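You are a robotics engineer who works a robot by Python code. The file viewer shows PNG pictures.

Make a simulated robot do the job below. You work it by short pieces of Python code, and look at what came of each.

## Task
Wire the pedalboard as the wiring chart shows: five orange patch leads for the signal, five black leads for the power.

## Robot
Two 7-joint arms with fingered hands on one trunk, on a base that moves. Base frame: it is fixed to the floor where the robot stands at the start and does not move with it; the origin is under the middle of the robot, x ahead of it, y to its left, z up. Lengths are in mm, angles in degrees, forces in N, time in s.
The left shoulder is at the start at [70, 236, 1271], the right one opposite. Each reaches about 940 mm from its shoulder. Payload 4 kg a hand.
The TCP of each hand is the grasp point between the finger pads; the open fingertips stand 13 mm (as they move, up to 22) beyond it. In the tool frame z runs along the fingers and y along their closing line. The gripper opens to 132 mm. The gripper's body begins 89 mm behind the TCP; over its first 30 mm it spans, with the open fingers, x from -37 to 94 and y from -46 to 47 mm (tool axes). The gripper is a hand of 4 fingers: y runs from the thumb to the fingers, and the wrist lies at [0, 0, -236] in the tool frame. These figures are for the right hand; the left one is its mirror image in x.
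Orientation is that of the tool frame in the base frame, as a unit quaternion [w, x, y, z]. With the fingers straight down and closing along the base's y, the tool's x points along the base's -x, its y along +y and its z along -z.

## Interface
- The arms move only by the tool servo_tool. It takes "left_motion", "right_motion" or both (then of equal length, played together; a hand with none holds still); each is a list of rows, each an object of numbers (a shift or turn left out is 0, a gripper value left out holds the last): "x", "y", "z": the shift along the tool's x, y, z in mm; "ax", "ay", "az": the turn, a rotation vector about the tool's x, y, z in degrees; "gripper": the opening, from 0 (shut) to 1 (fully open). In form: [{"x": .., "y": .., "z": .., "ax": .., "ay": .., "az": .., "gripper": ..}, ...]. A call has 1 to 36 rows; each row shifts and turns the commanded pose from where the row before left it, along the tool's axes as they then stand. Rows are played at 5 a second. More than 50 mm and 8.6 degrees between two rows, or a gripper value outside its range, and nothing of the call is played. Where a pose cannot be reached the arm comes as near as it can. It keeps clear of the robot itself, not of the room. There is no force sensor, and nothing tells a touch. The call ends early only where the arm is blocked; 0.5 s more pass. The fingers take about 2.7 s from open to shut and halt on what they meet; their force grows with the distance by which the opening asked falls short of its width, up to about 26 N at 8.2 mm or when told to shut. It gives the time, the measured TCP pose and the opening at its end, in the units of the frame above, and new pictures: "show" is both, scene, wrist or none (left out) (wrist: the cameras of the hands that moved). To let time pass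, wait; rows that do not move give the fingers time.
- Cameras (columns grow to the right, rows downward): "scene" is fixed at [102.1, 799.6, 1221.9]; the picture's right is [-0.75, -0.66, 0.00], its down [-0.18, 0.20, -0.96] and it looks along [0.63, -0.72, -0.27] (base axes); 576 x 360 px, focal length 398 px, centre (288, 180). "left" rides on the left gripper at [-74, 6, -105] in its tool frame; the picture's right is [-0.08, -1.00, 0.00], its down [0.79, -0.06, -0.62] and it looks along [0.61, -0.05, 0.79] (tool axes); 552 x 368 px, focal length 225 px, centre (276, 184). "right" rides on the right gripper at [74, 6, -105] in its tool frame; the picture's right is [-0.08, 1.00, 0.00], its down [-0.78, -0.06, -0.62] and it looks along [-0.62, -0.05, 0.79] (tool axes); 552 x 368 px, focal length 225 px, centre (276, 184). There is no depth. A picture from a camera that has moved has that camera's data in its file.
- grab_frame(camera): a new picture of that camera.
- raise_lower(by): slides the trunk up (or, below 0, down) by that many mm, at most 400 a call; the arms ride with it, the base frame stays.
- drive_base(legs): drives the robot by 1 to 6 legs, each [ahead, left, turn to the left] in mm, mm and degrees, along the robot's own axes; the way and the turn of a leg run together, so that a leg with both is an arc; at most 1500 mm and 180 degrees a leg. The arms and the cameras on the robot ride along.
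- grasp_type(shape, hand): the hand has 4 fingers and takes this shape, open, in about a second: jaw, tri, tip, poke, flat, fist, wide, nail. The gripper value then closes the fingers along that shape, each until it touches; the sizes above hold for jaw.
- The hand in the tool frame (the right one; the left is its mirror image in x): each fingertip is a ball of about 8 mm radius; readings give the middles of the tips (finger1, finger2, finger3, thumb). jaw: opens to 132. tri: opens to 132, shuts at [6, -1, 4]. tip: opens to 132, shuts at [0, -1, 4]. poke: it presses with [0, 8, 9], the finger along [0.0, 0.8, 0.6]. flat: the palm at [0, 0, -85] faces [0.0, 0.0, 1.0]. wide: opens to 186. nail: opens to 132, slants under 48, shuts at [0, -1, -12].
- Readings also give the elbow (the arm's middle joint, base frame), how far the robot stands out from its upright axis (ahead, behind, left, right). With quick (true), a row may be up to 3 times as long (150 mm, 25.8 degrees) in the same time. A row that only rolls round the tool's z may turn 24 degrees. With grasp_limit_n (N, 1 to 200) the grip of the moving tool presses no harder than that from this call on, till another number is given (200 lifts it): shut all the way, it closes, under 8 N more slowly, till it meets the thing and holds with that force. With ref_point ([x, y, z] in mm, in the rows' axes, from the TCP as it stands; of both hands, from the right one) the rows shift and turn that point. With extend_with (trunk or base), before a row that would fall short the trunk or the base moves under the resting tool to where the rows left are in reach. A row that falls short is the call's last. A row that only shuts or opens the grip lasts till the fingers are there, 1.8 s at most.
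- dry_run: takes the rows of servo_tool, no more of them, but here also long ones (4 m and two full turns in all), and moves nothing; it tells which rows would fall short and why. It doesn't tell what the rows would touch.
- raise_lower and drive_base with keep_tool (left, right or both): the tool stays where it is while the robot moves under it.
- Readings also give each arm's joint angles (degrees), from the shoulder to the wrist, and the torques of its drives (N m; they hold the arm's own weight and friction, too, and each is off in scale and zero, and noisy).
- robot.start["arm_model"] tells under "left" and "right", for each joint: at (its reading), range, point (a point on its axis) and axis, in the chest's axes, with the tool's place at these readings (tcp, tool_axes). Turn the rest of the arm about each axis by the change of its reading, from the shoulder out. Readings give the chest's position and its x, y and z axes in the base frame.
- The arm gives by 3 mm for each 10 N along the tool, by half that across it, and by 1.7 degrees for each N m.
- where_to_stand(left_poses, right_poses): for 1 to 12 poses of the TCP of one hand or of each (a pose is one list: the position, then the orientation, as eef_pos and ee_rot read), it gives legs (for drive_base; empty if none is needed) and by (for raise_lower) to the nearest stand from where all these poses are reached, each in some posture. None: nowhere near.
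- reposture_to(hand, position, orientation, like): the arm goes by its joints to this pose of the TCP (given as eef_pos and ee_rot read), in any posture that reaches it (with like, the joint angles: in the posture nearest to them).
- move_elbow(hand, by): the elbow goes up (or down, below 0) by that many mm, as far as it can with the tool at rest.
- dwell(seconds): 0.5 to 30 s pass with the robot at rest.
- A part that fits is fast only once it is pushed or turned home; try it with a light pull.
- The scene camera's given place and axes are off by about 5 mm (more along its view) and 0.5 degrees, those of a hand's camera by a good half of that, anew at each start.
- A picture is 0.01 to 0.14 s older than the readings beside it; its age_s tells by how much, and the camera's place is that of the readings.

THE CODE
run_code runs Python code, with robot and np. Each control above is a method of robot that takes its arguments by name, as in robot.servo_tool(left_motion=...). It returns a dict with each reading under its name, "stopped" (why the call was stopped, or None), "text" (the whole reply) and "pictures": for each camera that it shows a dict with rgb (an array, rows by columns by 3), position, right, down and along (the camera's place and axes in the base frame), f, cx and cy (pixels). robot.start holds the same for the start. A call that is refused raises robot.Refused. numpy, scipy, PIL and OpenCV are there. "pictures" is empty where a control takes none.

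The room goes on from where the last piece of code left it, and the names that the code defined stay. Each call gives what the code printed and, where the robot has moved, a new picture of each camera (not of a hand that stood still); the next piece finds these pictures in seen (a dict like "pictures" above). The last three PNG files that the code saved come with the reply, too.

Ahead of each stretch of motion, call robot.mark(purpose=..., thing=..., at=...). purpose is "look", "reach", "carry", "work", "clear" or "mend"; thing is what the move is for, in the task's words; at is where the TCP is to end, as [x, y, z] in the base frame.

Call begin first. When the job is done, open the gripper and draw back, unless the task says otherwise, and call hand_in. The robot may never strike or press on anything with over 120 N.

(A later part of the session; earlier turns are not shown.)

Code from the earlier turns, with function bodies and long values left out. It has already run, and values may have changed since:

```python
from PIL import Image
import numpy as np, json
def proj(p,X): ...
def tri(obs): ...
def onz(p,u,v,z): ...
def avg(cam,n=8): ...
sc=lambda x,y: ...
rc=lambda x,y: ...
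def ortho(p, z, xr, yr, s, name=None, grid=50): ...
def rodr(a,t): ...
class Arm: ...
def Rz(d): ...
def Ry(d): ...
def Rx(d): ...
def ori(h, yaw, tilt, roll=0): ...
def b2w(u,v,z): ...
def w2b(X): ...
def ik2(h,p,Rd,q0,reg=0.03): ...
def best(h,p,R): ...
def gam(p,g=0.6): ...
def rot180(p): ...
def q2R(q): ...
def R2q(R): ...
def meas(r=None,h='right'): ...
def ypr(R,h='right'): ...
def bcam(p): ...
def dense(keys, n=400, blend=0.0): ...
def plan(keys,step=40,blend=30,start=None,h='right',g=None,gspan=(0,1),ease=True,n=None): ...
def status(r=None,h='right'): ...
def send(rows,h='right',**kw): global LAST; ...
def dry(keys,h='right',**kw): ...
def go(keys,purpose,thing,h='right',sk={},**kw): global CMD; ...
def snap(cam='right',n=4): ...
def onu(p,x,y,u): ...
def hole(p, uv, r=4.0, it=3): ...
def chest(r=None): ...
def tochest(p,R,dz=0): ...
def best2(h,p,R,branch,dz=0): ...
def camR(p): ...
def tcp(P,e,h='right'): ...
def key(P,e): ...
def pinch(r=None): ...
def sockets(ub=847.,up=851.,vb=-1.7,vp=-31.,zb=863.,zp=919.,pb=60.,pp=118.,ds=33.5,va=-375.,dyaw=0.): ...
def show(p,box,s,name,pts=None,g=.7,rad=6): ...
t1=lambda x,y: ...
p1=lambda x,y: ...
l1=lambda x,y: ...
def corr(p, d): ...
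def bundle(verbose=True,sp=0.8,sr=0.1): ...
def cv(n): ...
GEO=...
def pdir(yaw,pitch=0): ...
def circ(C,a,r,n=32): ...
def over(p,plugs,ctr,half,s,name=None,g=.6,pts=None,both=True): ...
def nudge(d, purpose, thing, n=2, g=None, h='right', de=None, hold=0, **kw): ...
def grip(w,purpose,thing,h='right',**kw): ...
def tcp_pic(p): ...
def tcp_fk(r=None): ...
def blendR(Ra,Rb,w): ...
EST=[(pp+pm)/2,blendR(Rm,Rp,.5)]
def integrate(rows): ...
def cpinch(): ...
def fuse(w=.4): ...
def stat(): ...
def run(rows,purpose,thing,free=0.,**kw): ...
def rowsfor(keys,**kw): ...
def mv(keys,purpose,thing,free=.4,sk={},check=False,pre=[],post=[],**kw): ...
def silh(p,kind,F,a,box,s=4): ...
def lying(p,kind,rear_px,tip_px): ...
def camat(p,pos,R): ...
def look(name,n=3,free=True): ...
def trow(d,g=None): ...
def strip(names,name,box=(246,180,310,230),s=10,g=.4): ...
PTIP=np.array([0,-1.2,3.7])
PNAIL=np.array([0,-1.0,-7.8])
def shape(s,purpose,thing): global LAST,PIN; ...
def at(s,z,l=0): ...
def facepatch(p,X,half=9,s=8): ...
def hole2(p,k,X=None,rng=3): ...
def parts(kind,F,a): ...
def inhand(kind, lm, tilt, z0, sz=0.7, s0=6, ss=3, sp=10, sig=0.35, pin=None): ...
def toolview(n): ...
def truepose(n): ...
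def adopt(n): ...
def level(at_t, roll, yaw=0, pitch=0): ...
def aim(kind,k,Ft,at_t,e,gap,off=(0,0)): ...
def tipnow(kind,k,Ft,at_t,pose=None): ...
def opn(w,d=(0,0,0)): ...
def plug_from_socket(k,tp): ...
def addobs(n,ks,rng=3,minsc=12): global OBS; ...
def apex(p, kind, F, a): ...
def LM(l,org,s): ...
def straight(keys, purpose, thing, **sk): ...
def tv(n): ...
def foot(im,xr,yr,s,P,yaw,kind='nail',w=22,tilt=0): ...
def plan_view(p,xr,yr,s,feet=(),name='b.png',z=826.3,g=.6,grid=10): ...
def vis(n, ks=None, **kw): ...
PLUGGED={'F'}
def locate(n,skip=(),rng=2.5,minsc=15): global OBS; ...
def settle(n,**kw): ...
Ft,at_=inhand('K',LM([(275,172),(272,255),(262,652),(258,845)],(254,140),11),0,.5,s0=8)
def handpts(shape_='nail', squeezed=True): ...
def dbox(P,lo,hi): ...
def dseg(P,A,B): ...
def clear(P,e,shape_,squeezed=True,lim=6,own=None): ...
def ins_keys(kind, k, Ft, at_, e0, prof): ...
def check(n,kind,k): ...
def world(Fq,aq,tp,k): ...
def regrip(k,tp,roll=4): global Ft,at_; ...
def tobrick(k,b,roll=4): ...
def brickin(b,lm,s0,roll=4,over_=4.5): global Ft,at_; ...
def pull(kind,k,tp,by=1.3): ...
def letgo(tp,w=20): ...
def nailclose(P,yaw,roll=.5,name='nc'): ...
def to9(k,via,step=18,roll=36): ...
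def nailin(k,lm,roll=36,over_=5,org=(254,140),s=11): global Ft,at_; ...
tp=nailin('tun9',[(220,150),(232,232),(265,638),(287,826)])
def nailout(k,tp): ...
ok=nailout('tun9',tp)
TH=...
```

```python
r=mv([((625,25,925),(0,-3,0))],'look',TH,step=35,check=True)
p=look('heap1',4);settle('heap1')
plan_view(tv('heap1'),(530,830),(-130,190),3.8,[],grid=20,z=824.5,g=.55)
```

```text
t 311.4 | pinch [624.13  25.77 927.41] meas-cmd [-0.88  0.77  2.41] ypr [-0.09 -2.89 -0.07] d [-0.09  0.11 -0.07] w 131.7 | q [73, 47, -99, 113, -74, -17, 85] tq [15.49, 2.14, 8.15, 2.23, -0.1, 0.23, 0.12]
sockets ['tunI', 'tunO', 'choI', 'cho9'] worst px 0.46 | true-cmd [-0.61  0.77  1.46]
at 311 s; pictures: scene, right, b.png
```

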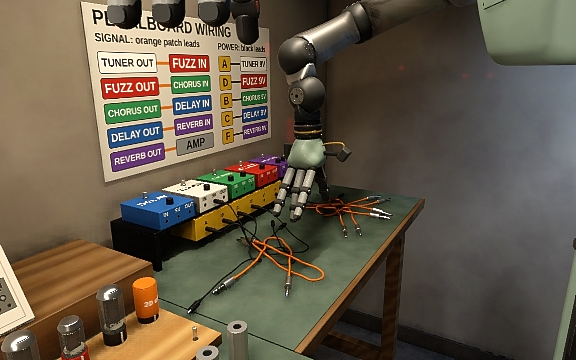

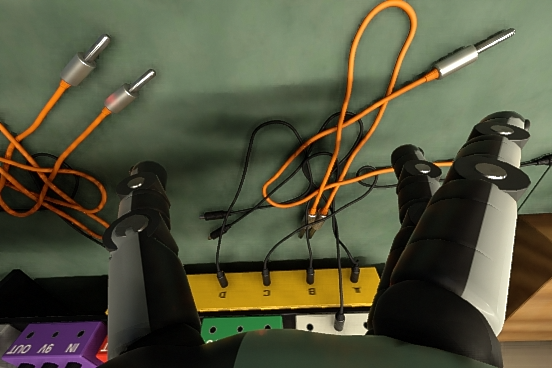

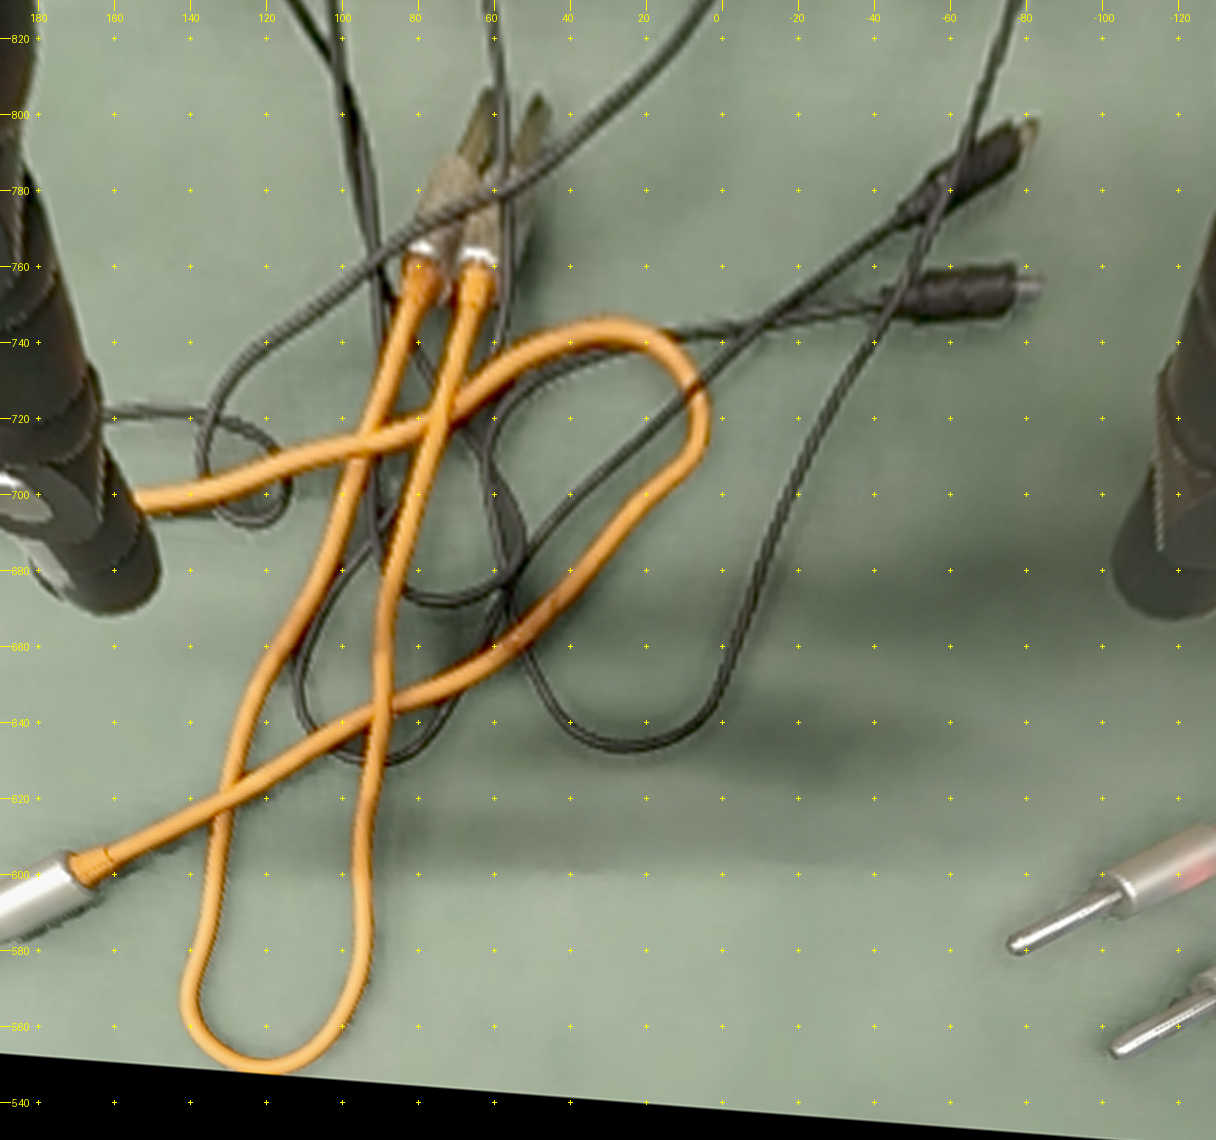

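```python
plan_view(tv('heap1'),(500,850),(-330,60),3.2,[],grid=20,z=824.5,g=.55,name='b.png')
plan_view(tv('top4'),(480,850),(-500,60),2.3,[],grid=50,z=824.5,g=.55,name='a.png') if False else None
s=robot.grab_frame(camera='scene');s=s['pictures']['scene'] if 'pictures' in s else s
Image.fromarray(gam(s,.6)['rgb']).crop((150,180,410,330)).resize((1430,825),Image.LANCZOS).save('a.png')
print(PNAIL,PTIP)
for y in (-120,-140,-160):
    rows,end,_=rowsfor([((650,-40,900),(y/2,0,1)),((660,-70,835),(y,0,1))],step=40)
    print(y,robot.dry_run(right_motion=rows[:36])['text'][:150])
```

```text
[ 0.  -1.  -7.8] [ 0.  -1.2  3.7]
-120 every row is in reach
right fingertips at the last pose, as now bent (base frame): [[766.0, 46.0, 849.0], [733.0, 33.0, 833.0], [753.0, 1.0, 850.0], [
-140 right hand would fall short: row 19, 20 (row 19: joint 5, 7 at its end (1 is at the shoulder); short by 2.0 mm and 4.0 degrees; another posture of the
-160 right hand would fall short: row 18, 19, 20, 21, 22, 23 (row 18: joint 5, 7 at its end (1 is at the shoulder); short by 2.0 mm and 4.0 degrees; anothe
at 311 s; pictures: scene, b.png, a.png
```

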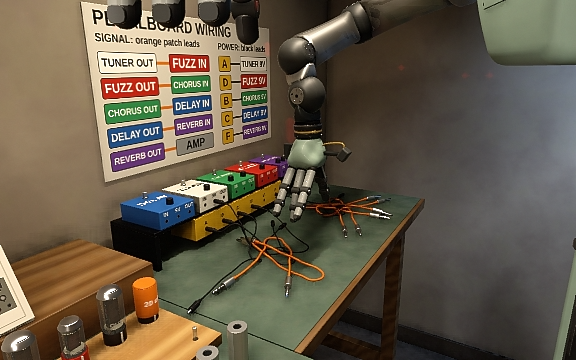

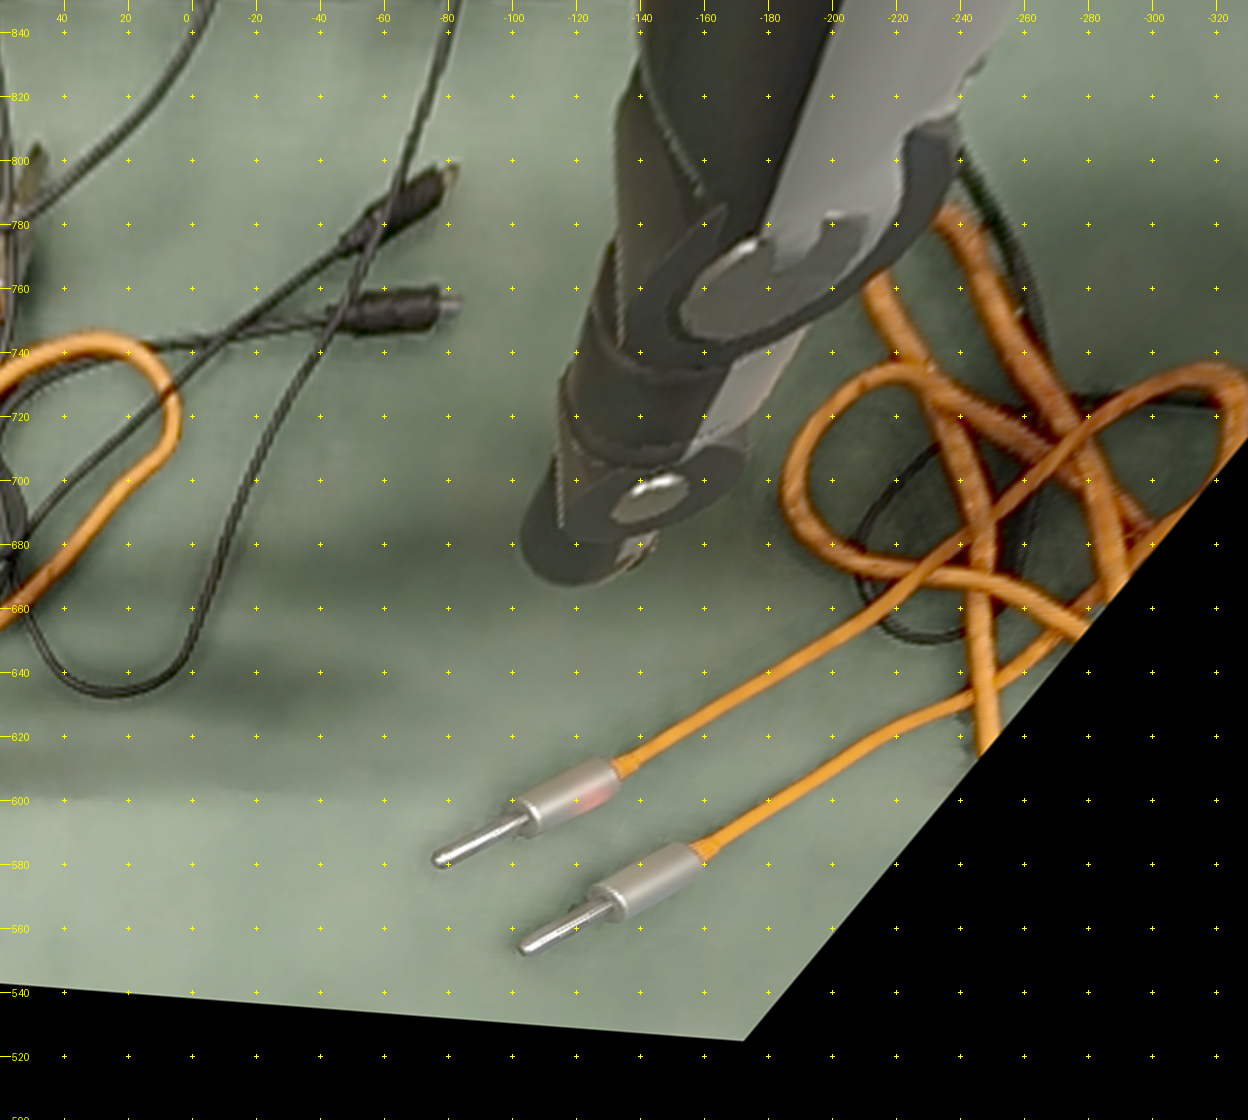

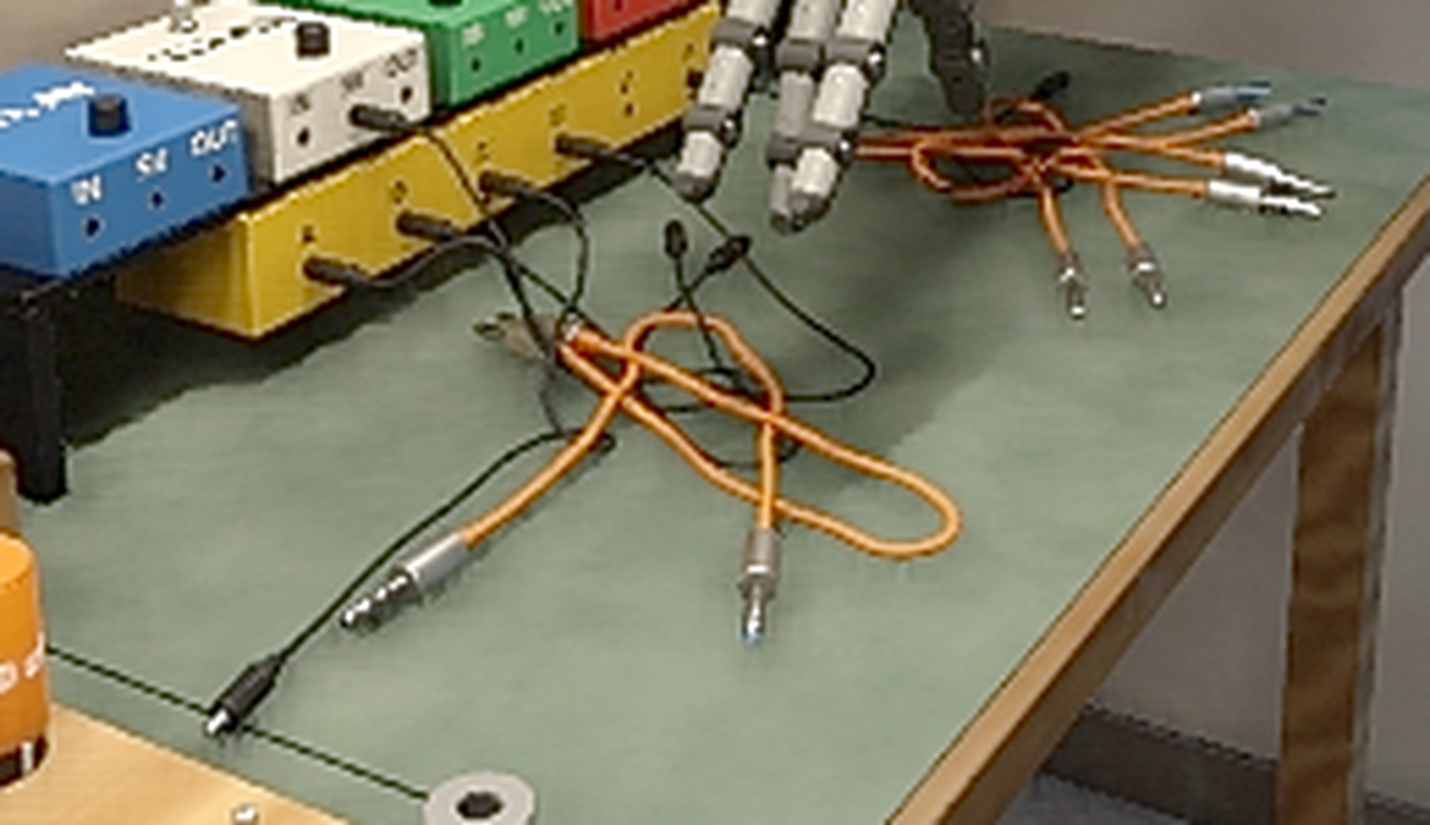

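```python
TH='black lead from D to FUZZ 9V'
r=mv([((700,-45,905),(45,0,3)),((750,-69,865),(72,0,4))],'reach',TH,g=20/132,gspan=(0,.01),n=12,check=True,sk=dict(grasp_limit_n=4))
p=look('M2_a',3);settle('M2_a')
plan_view(tv('M2_a'),(690,830),(-130,10),7,[((752,-66),72,'tip',20)])
```

```text
t 314.2 | pinch [749.24 -71.07 864.83] meas-cmd [-0.77 -2.08 -0.17] ypr [71.95  0.25  3.91] d [-0.05  0.25 -0.09] w 20.6 | q [76, 51, -112, 86, -58, -3, -17] tq [16.18, 3.84, 7.63, 0.82, -0.04, 0.06, 0.09]
sockets ['E', 'choO'] worst px 0.14 | true-cmd [ 0.3   0.09 -0.55]
at 314 s; pictures: scene, right, b.png
```

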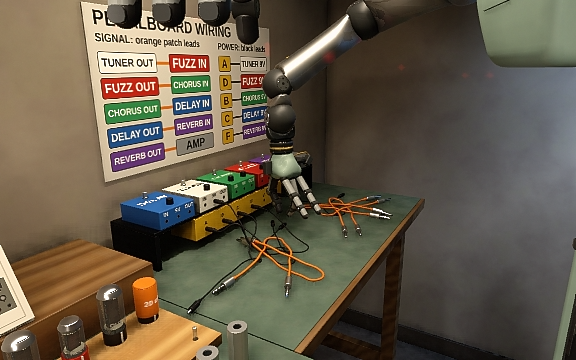

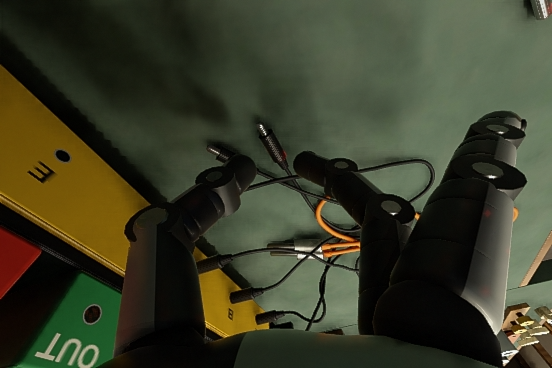

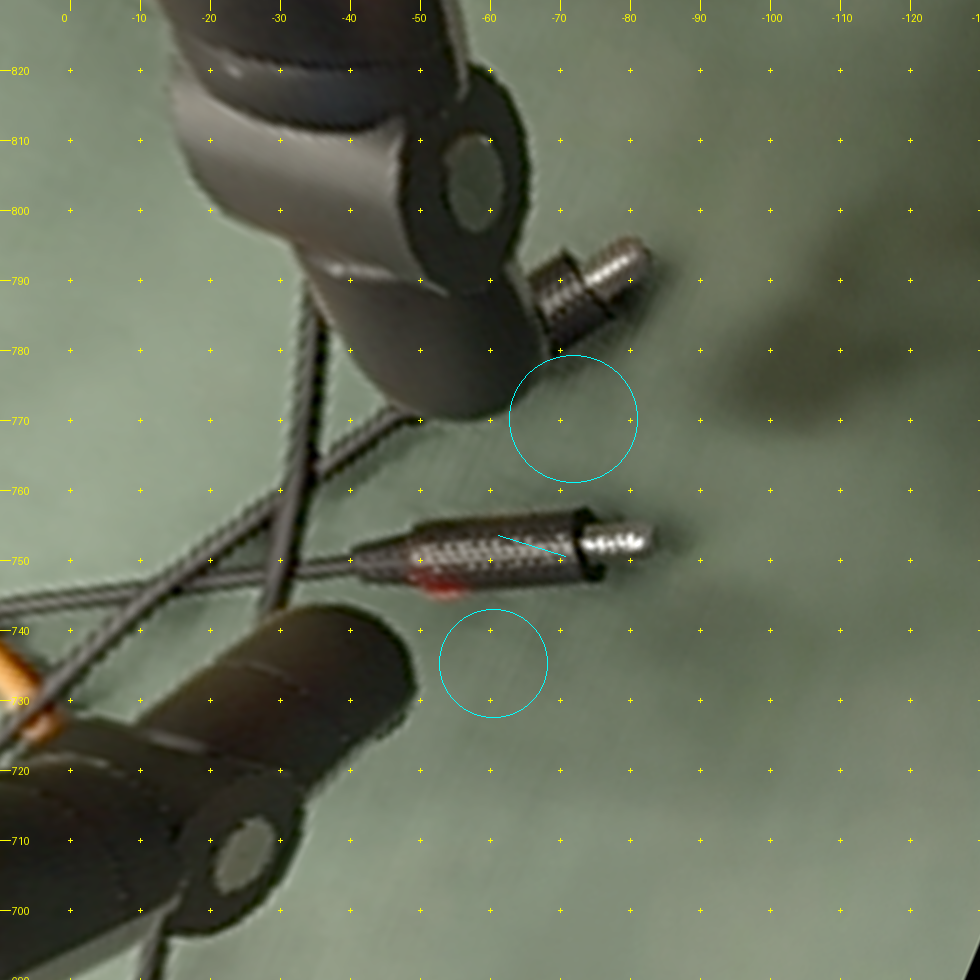

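```python
e=(74,0,3.5)
r=straight([((751,-66,848),e),((751.5,-63.5,835),e),((751.5,-63,829.8),e)],'reach',TH,grasp_limit_n=4)
r=run([dict(gripper=3/132),dict(x=0.)],'reach',TH,grasp_limit_n=4)
print(r['right_fingertips'])
r=straight([((744,-65,830.6),(73,0,4)),((728,-68,830.8),(71,0,4.5)),((708,-70,830.8),(68,0,4.5)),((686,-71,830.8),(65,0,4.5)),((665,-71,830.8),(63,0,4.5)),((650,-70,830.8),(62,0,4.5))],'carry',TH,grasp_limit_n=4)
print(r['right_fingertips'])
p=look('M2_b',3,free=False)
plan_view(tv('M2_b'),(590,830),(-130,70),4.5,[],grid=20)
```

```text
t 315.2 | pinch [753.02 -61.3  831.74] meas-cmd [1.51 1.71 1.93] ypr [73.81 -0.07  3.32] d [-0.19 -0.07 -0.18] w 20.2 | q [73, 47, -112, 80, -55, -3, -20] tq [15.24, 2.66, 6.12, 0.34, 0.0, 0.33, 0.01]
t 316.9 | pinch [752.73 -62.26 831.54] meas-cmd [1.22 0.75 1.73] ypr [73.89 -0.07  3.32] d [-0.11 -0.07 -0.18] w 5.4 | q [73, 47, -112, 80, -55, -3, -20] tq [16.33, 4.11, 5.7, 0.18, -0.4, 0.38, 0.01]
[[23.3, 90.2, -1.4], [-0.7, 5.2, 3.5], [-23.4, 91.9, -3.6], [-0.5, -13.1, 3.1]]
t 318.6 | pinch [651.08 -69.98 831.02] meas-cmd [1.08 0.02 0.22] ypr [61.83  0.08  4.36] d [-0.17  0.08 -0.14] w 5.3 | q [68, 56, -111, 100, -53, -14, -1] tq [11.46, 4.76, 5.17, 2.74, -0.44, 0.67, 0.09]
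[[23.3, 90.2, -1.4], [-0.7, 5.2, 3.5], [-22.5, 87.6, -0.5], [-0.5, -13.1, 3.1]]
at 319 s; pictures: scene, right, b.png
```

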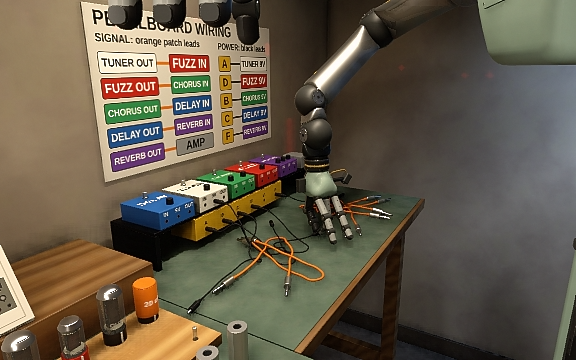

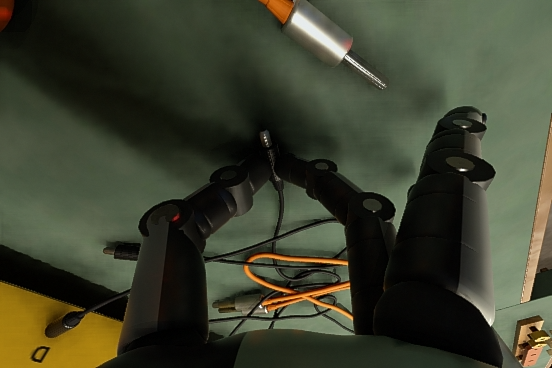

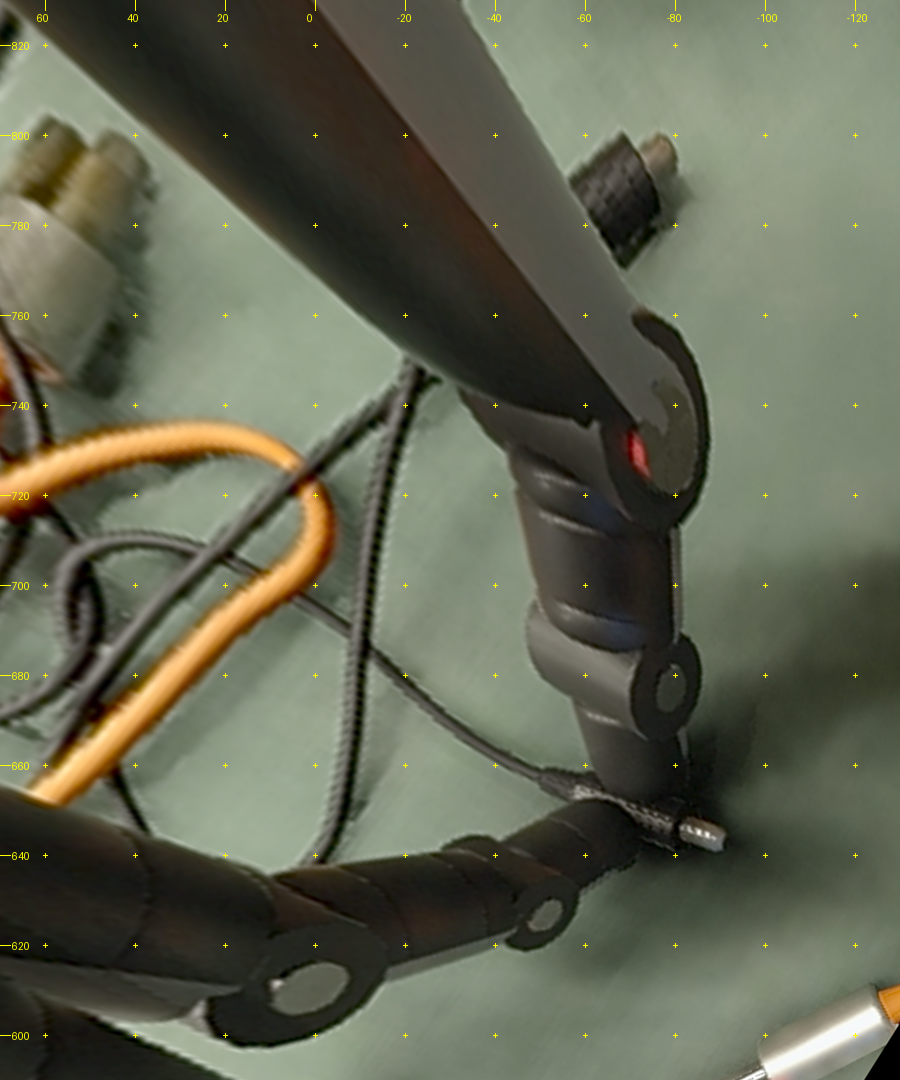

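```python
r=run([trow([0,0,.5],16),dict(x=0.)],'clear',TH,grasp_limit_n=4)
TH='black lead from B to CHORUS 9V'
r=mv([((654,-73,852),(63,0,4)),((720,-82,875),(68,0,2)),((778,-73,862),(70,0,0))],'reach',TH,g=26/132,gspan=(.2,.25),step=30,check=True,sk=dict(grasp_limit_n=4))
p=look('M1_a',3)
plan_view(tv('M1_a'),(700,840),(-130,10),7,[((783,-68.5),70,'tip',26)])
```

```text
t 320.0 | pinch [649.08 -70.21 831.61] meas-cmd [-0.9  -0.21  0.32] ypr [61.82 -0.13  4.65] d [-0.18 -0.13  0.15] w 17.0 | q [68, 56, -111, 100, -53, -14, -1] tq [14.04, 5.21, 5.94, 1.44, -0.16, -0.18, 0.07]
t 321.7 | pinch [775.78 -73.57 860.69] meas-cmd [-2.2  -0.57 -1.3 ] ypr [69.76 -0.03  0.32] d [-0.24 -0.03  0.32] w 26.3 | q [74, 50, -108, 82, -58, -6, -17] tq [16.91, 4.3, 7.24, 0.71, -0.02, 0.03, 0.11]
at 322 s; pictures: scene, right, b.png
```

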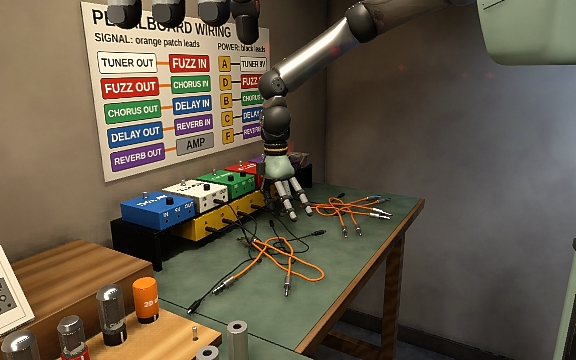

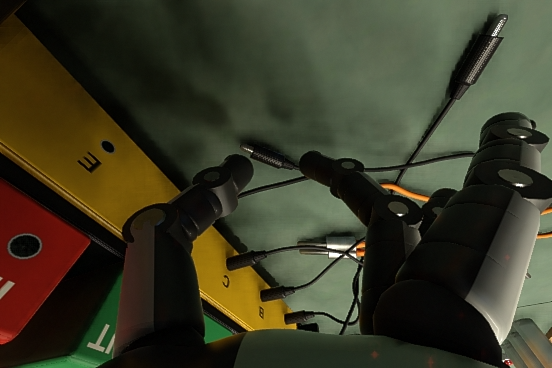

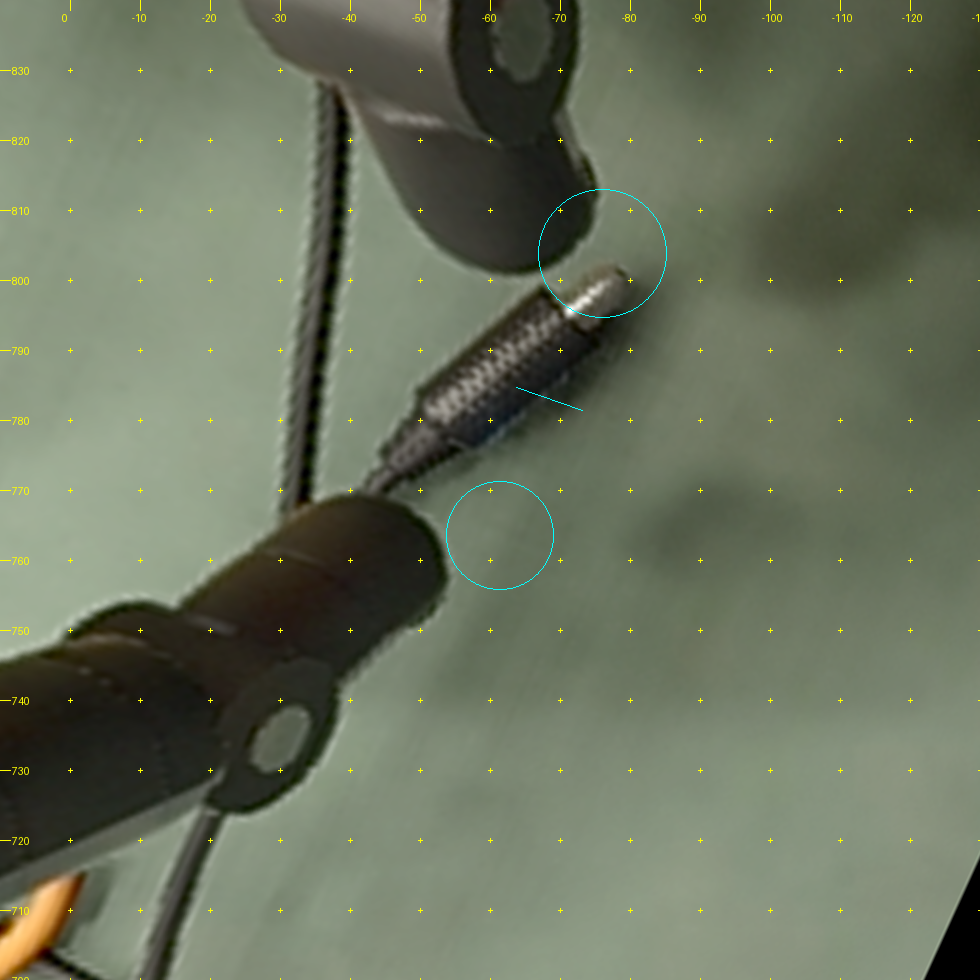

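```python
e=(65,28,0)
r=mv([((788,-80,848),(66,24,0)),((792.5,-75.5,833),e)],'reach',TH,step=12,check=True,sk=dict(grasp_limit_n=4))
r=straight([((792.5,-73,830.8),e),((791,-68,830.8),e),((784,-66,830.8),(67,26,1.5)),((778,-65.5,830.3),(69,22,3))],'reach',TH,grasp_limit_n=4)
p=look('M1_b',3,free=False)
plan_view(tv('M1_b'),(720,840),(-120,-10),7,[((778,-65.5),69,'tip',26,22)])
```

```text
t 325.3 | pinch [792.96 -74.35 831.14] meas-cmd [ 0.46  1.12 -1.87] ypr [65.34 28.29  0.01] d [0.34 0.29 0.01] w 26.3 | q [60, 64, -106, 84, -20, 4, -26] tq [13.05, 8.05, 7.57, 1.19, 0.96, 0.25, -0.03]
t 326.6 | pinch [780.78 -65.71 833.02] meas-cmd [ 2.75 -0.19  2.71] ypr [68.89 21.89  2.46] d [-0.11 -0.11 -0.54] w 26.6 | q [64, 60, -107, 83, -31, 4, -26] tq [11.94, 6.17, 4.42, 1.72, -0.3, 0.43, 0.14]
at 327 s; pictures: scene, right, b.png
```

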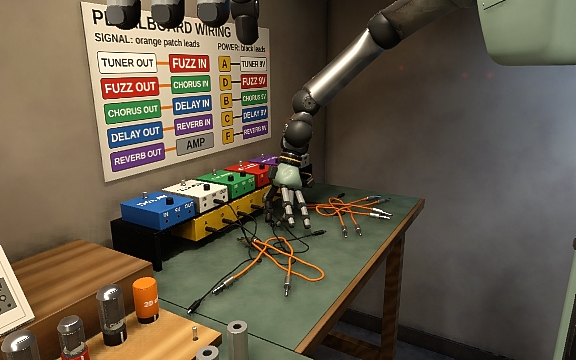

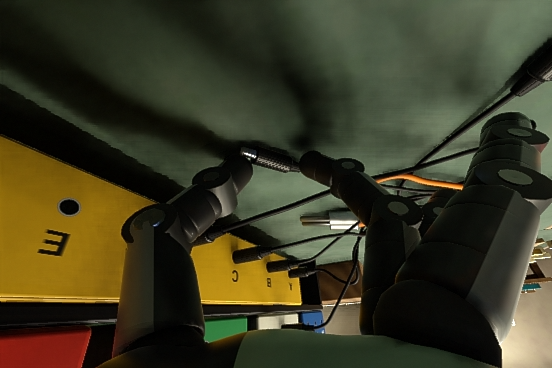

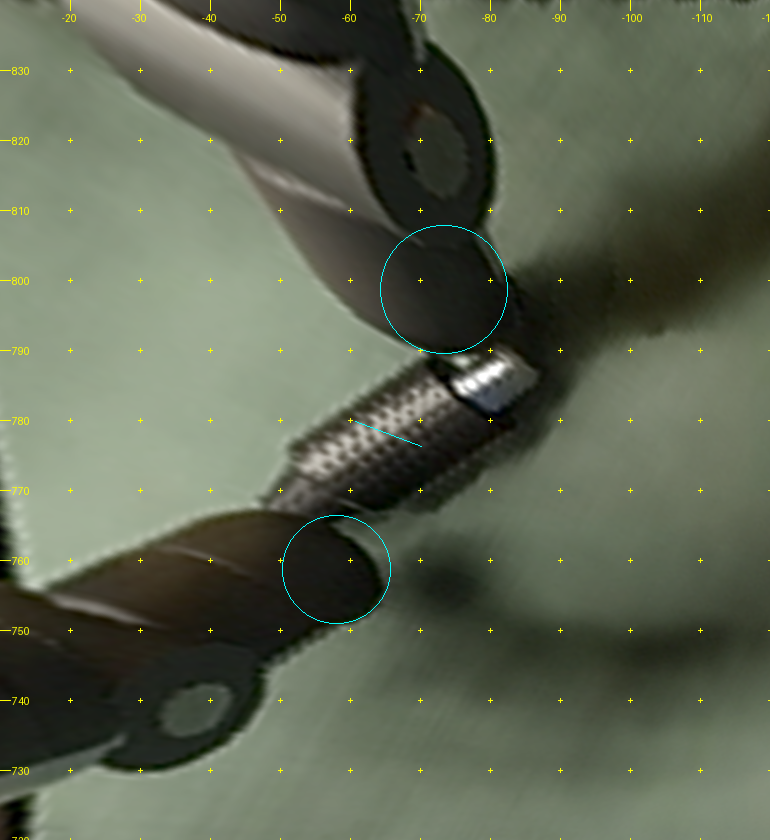

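```python
r=straight([((775,-67,830.5),(75,18,3))],'reach',TH,grasp_limit_n=4)
r=run([dict(gripper=3/132),dict(x=0.)],'reach',TH,grasp_limit_n=4)
print(r['right_fingertips'])
r=straight([((768,-72,830.7),(75,15,3.5)),((756,-84,830.8),(73,12,4)),((742,-98,830.8),(71,9,4.5)),((728,-112,830.8),(69,6,4.5)),((716,-123,830.8),(68,3,4.5))],'carry',TH,grasp_limit_n=4)
print(r['right_fingertips'])
p=look('M1_c',3,free=False)
plan_view(tv('M1_c'),(620,830),(-180,10),4.5,[],grid=20)
```

```text
t 327.3 | pinch [776.88 -65.59 833.33] meas-cmd [1.85 1.43 2.82] ypr [74.65 17.89  2.57] d [-0.35 -0.11 -0.43] w 25.6 | q [67, 58, -109, 82, -36, 5, -30] tq [13.13, 6.0, 5.16, 1.31, -0.3, 0.42, 0.07]
t 329.1 | pinch [775.98 -67.55 830.92] meas-cmd [ 0.96 -0.53  0.42] ypr [74.68 17.81  2.81] d [-0.32 -0.19 -0.19] w 6.7 | q [67, 58, -109, 81, -36, 5, -30] tq [13.78, 4.78, 6.11, 0.63, 0.02, 0.42, 0.1]
[[23.3, 92.3, -3.9], [0.4, 9.0, 3.4], [-23.4, 91.9, -3.7], [0.1, -11.3, 3.2]]
t 330.5 | pinch [ 717.25 -122.4   831.62] meas-cmd [1.25 0.61 0.82] ypr [67.74  2.9   4.44] d [-0.26 -0.1  -0.06] w 6.5 | q [70, 60, -112, 89, -49, -4, -19] tq [13.42, 5.0, 5.43, 0.29, -0.43, 0.1, 0.13]
[[22.9, 93.3, -4.2], [0.4, 9.0, 3.4], [-23.2, 86.6, -1.4], [0.1, -11.3, 3.2]]
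at 331 s; pictures: scene, right, b.png
```

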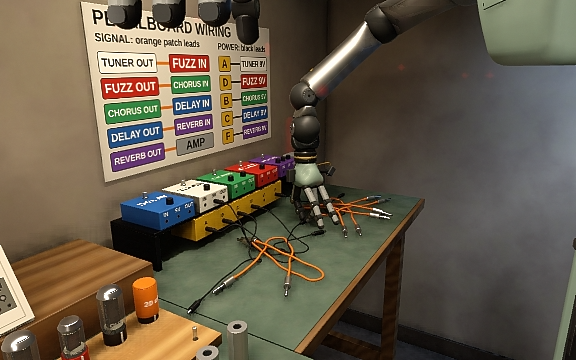

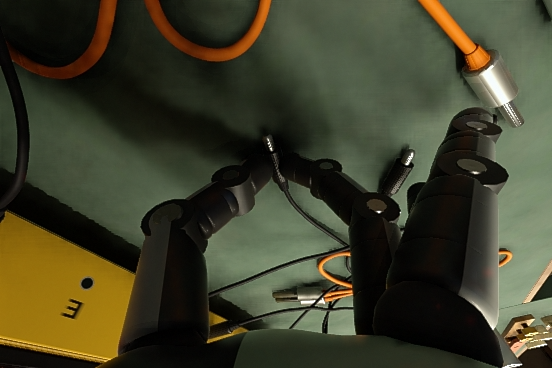

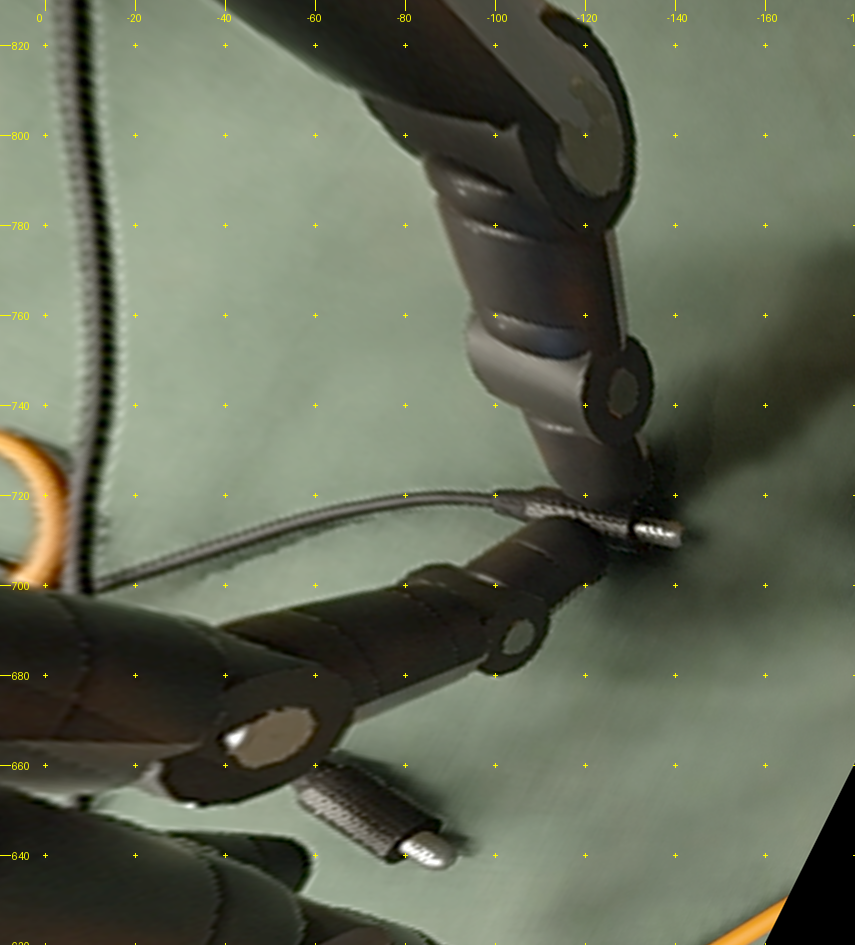

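```python
r=run([trow([0,0,.5],16),dict(x=0.)],'clear',TH,grasp_limit_n=4)
TH='orange lead for CHORUS OUT to DELAY IN'
r=mv([((712,-118,858),(68,3,4)),((680,40,900),(82,15,3)),((686,225,880),(93,24,1.5)),((688,245,862),(94,25,1.5))],'reach',TH,g=25/132,gspan=(.2,.25),step=42,check=True,sk=dict(grasp_limit_n=5))
p=look('O2a_a',3)
plan_view(tv('O2a_a'),(620,760),(190,360),6.5,[((690,256),94,'tip',25,25)],z=827.8)
```

```text
t 332.2 | pinch [ 717.4  -123.77  831.62] meas-cmd [ 1.4  -0.74  0.32] ypr [67.73  2.67  4.34] d [-0.27 -0.33 -0.16] w 18.0 | q [70, 60, -112, 89, -49, -4, -19] tq [14.51, 5.43, 6.83, 1.03, 0.03, 0.09, 0.05]
t 335.6 | pinch [688.3  245.65 861.41] meas-cmd [ 0.29  0.68 -0.58] ypr [93.95 24.57  1.41] d [-0.05 -0.43 -0.09] w 24.0 | q [69, 27, -106, 82, -39, -4, -23] tq [19.69, 1.49, 8.21, 1.68, 0.63, 0.38, -0.01]
at 336 s; pictures: scene, right, b.png
```

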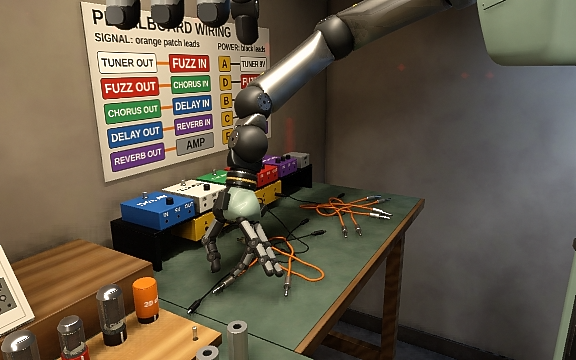

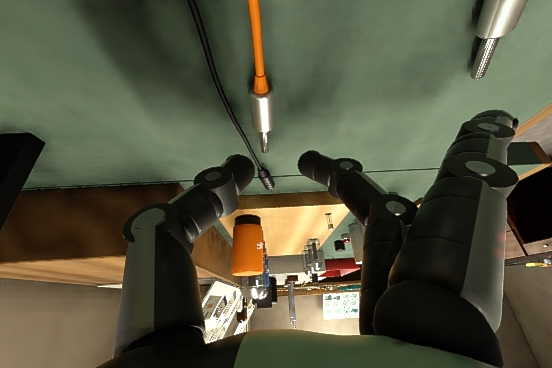

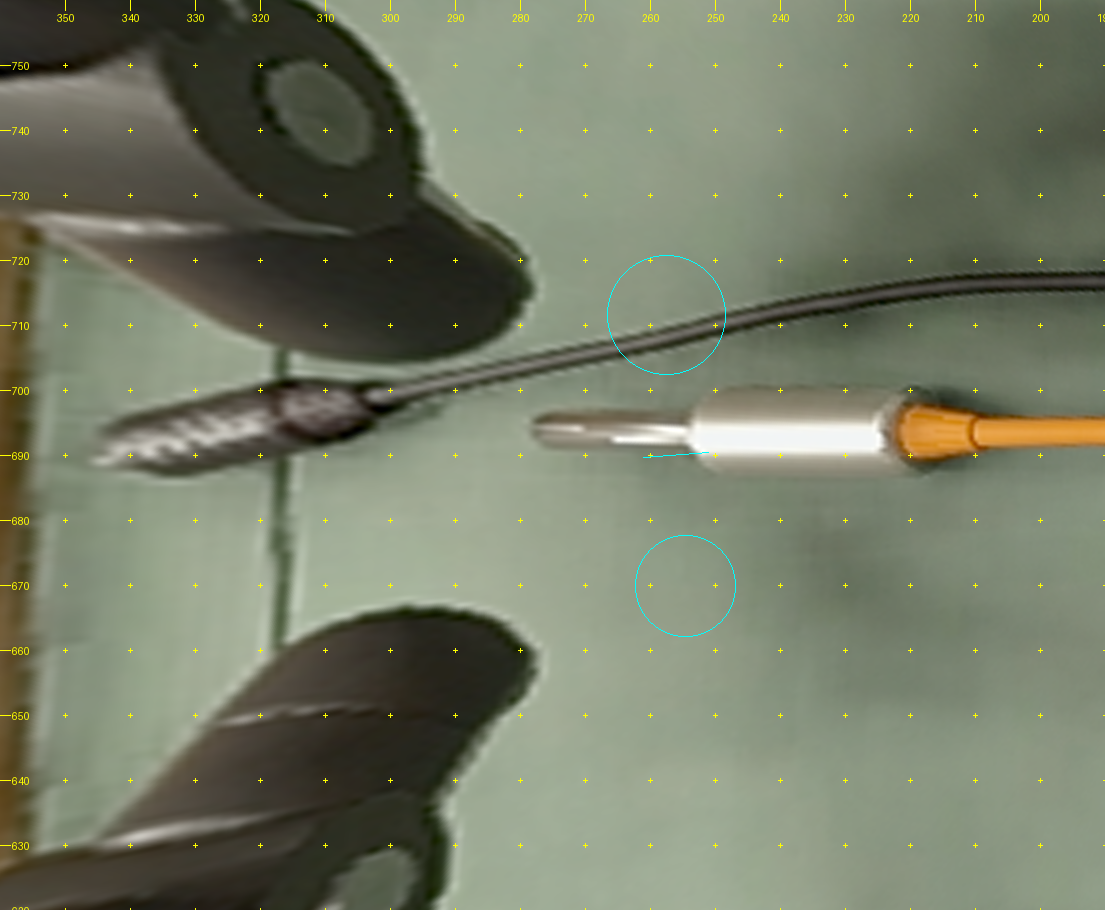

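```python
e=(96,25,1)
r=mv([((688.5,208,845),e),((688.5,203,833),e)],'reach',TH,g=20/132,gspan=(0,.01),step=14,check=True,sk=dict(grasp_limit_n=5))
r=straight([((689,204,830.8),e),((692.5,211,830.6),e),((693.7,219,830.6),e),((693.7,227,830.4),e)],'reach',TH,grasp_limit_n=5)
p=look('O2a_b',3,free=False)
plan_view(tv('O2a_b'),(570,750),(150,300),6,[((693.7,227),96,'tip',20,25)],z=827.8)
```

```text
t 337.2 | pinch [689.65 203.47 832.63] meas-cmd [ 1.13  0.48 -0.37] ypr [95.74 24.87  0.81] d [-0.26 -0.13 -0.19] w 20.1 | q [67, 32, -108, 82, -35, -3, -29] tq [16.78, 3.15, 6.2, 1.65, 0.15, 0.09, 0.12]
t 338.6 | pinch [694.01 224.85 831.14] meas-cmd [ 0.29 -2.16  0.73] ypr [96.06 25.12  0.62] d [ 0.06  0.12 -0.38] w 20.5 | q [66, 28, -107, 78, -36, -2, -29] tq [15.91, 1.12, 6.17, 1.23, 0.8, -0.03, 0.07]
at 339 s; pictures: scene, right, b.png
```

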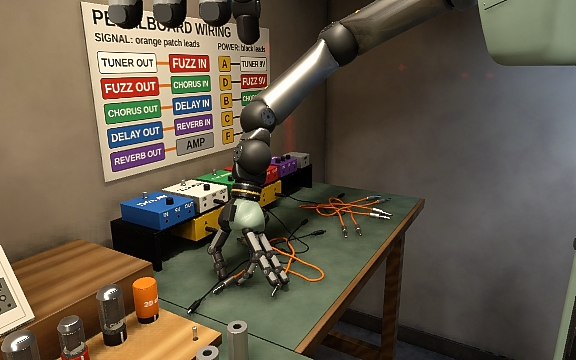

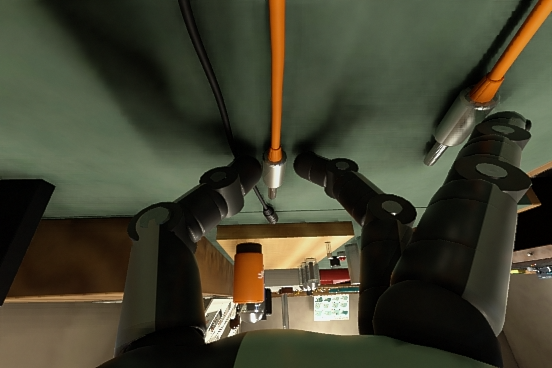

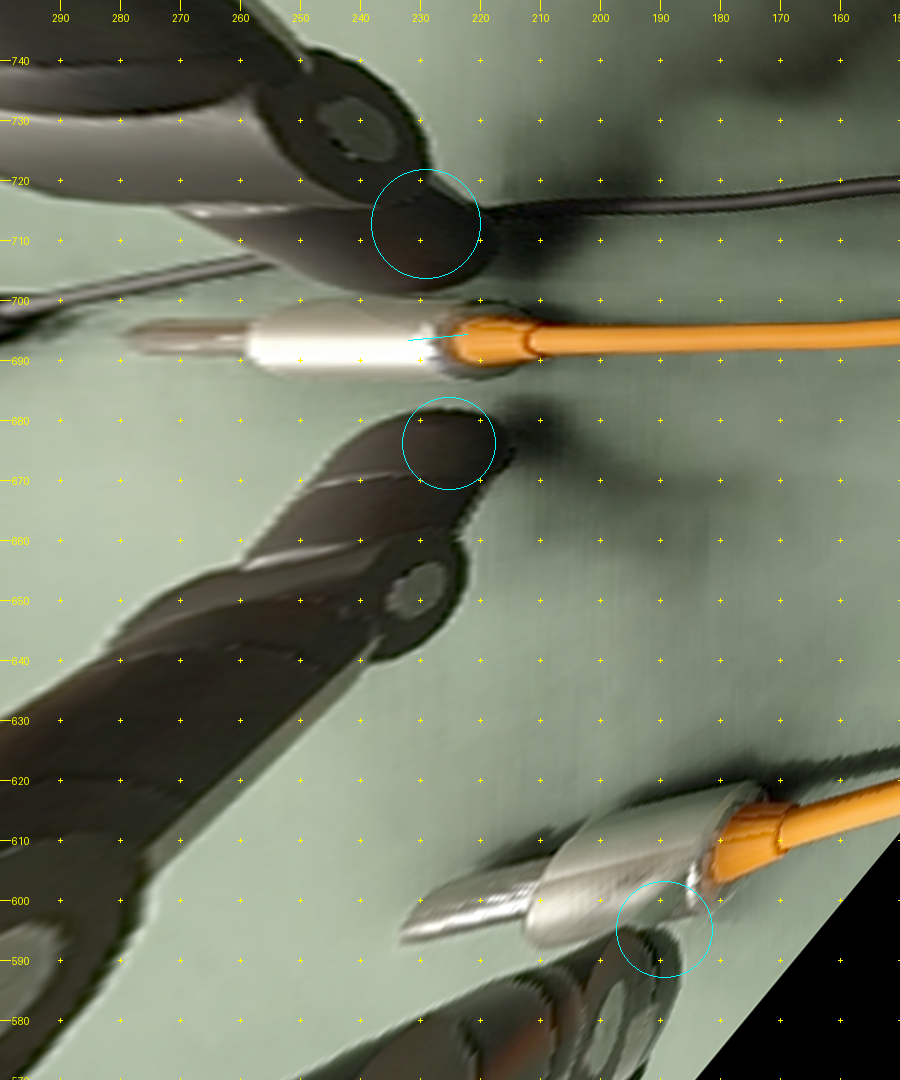

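```python
r=straight([((691.5,227,833.5),e),((686.5,227,833),e),((687,227,828),e)],'reach',TH,grasp_limit_n=5)
r=run([dict(gripper=2/132),dict(x=0.)],'reach',TH,grasp_limit_n=6)
print(r['right_fingertips'])
p=look('O2a_c',3,free=False)
r=run([trow([0,0,6]),trow([0,0,8]),trow([0,0,8]),trow([0,0,8])],'carry',TH,free=.4)
print(r['right_fingertips'])
p=look('O2a_d',3)
strip(['O2a_c','O2a_d'],'a.png',box=(246,150,310,235),s=8,g=.45)
```

```text
t 339.8 | pinch [690.08 225.94 830.86] meas-cmd [ 3.02 -1.08  2.83] ypr [95.75 25.35 -0.02] d [-0.25  0.35 -1.02] w 21.6 | q [66, 28, -107, 79, -35, -4, -29] tq [12.36, -0.41, 3.88, 2.16, -0.27, 0.45, 0.13]
t 341.4 | pinch [692.45 227.31 832.25] meas-cmd [5.42 0.28 4.23] ypr [96.1  25.43  0.4 ] d [ 0.1   0.43 -0.6 ] w 9.7 | q [66, 28, -107, 79, -35, -3, -29] tq [11.36, -0.27, 2.54, 2.28, -1.0, 0.74, 0.1]
[[23.0, 94.7, -4.9], [-0.3, 7.0, 4.3], [-23.4, 92.6, -2.4], [0.7, -17.5, 3.3]]
t 343.4 | pinch [688.92 226.03 857.73] meas-cmd [ 1.92 -0.97 -0.27] ypr [95.88 25.    1.01] d [-0.12  0.    0.01] w 9.4 | q [68, 30, -106, 83, -38, -4, -27] tq [19.3, 1.62, 8.38, 2.26, 0.67, 0.44, -0.01]
[[23.7, 88.2, -2.3], [0.1, 9.0, 5.2], [-22.7, 88.4, -1.6], [-0.8, -16.9, 3.8]]
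at 344 s; pictures: scene, right, a.png
```

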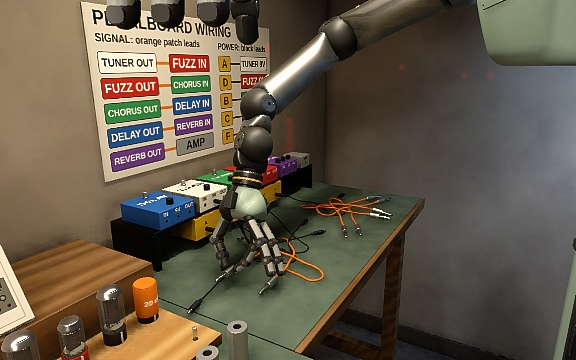

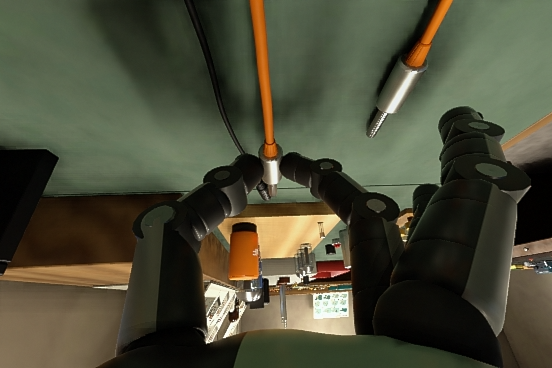

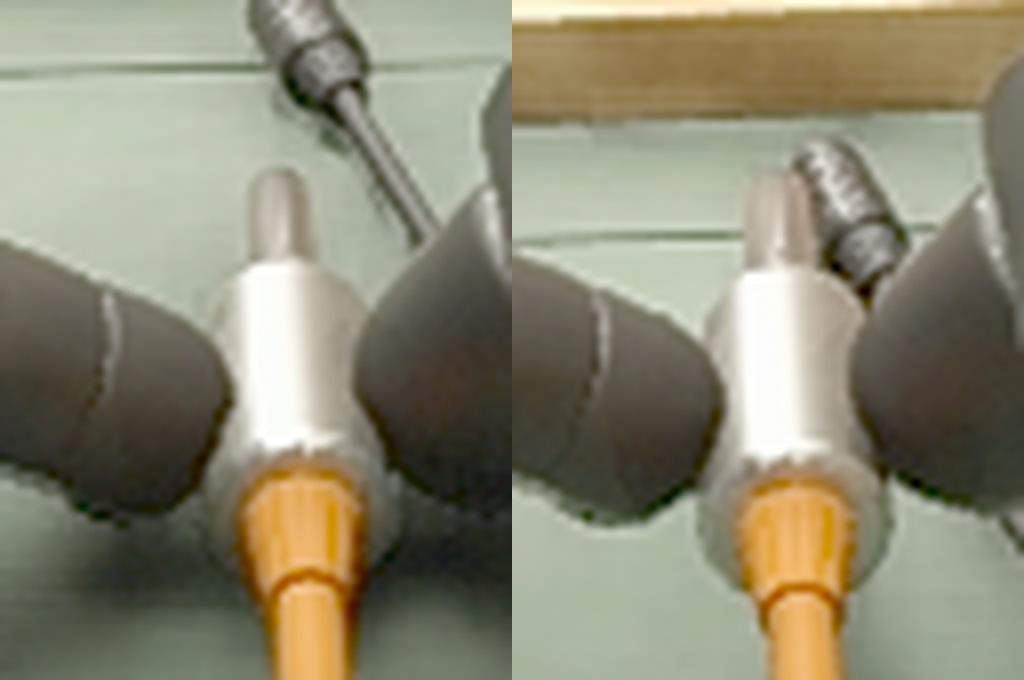

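```python
GEO['O'].update(Lt=29.0,rb=(4.4,2.8))
F_,a_=inhand('O',LM([(268,168),(272,268),(288,477),(291,585)],(246,150),8),25,3,sz=2,s0=5,ss=3)
over(toolview('O2a_d'),[('O',F_,a_)],np.array([281,198]),(24,36),12,'a.png',g=.6)
print(level(a_,4))
```

```text
s,side,drop,pitch,yaw [ 9.43 -1.76  5.41  0.85 -3.28] sd [1.87 0.11 1.24 0.62 0.27] res [-0.2  0.1  0.3 -0.3 -0.2  0.6  0.1 -0.4]
box (257, 162, 305, 234) s 12
(np.float64(3.285997678998446), np.float64(24.375465366030816), 4)
at 344 s; pictures: a.png
```

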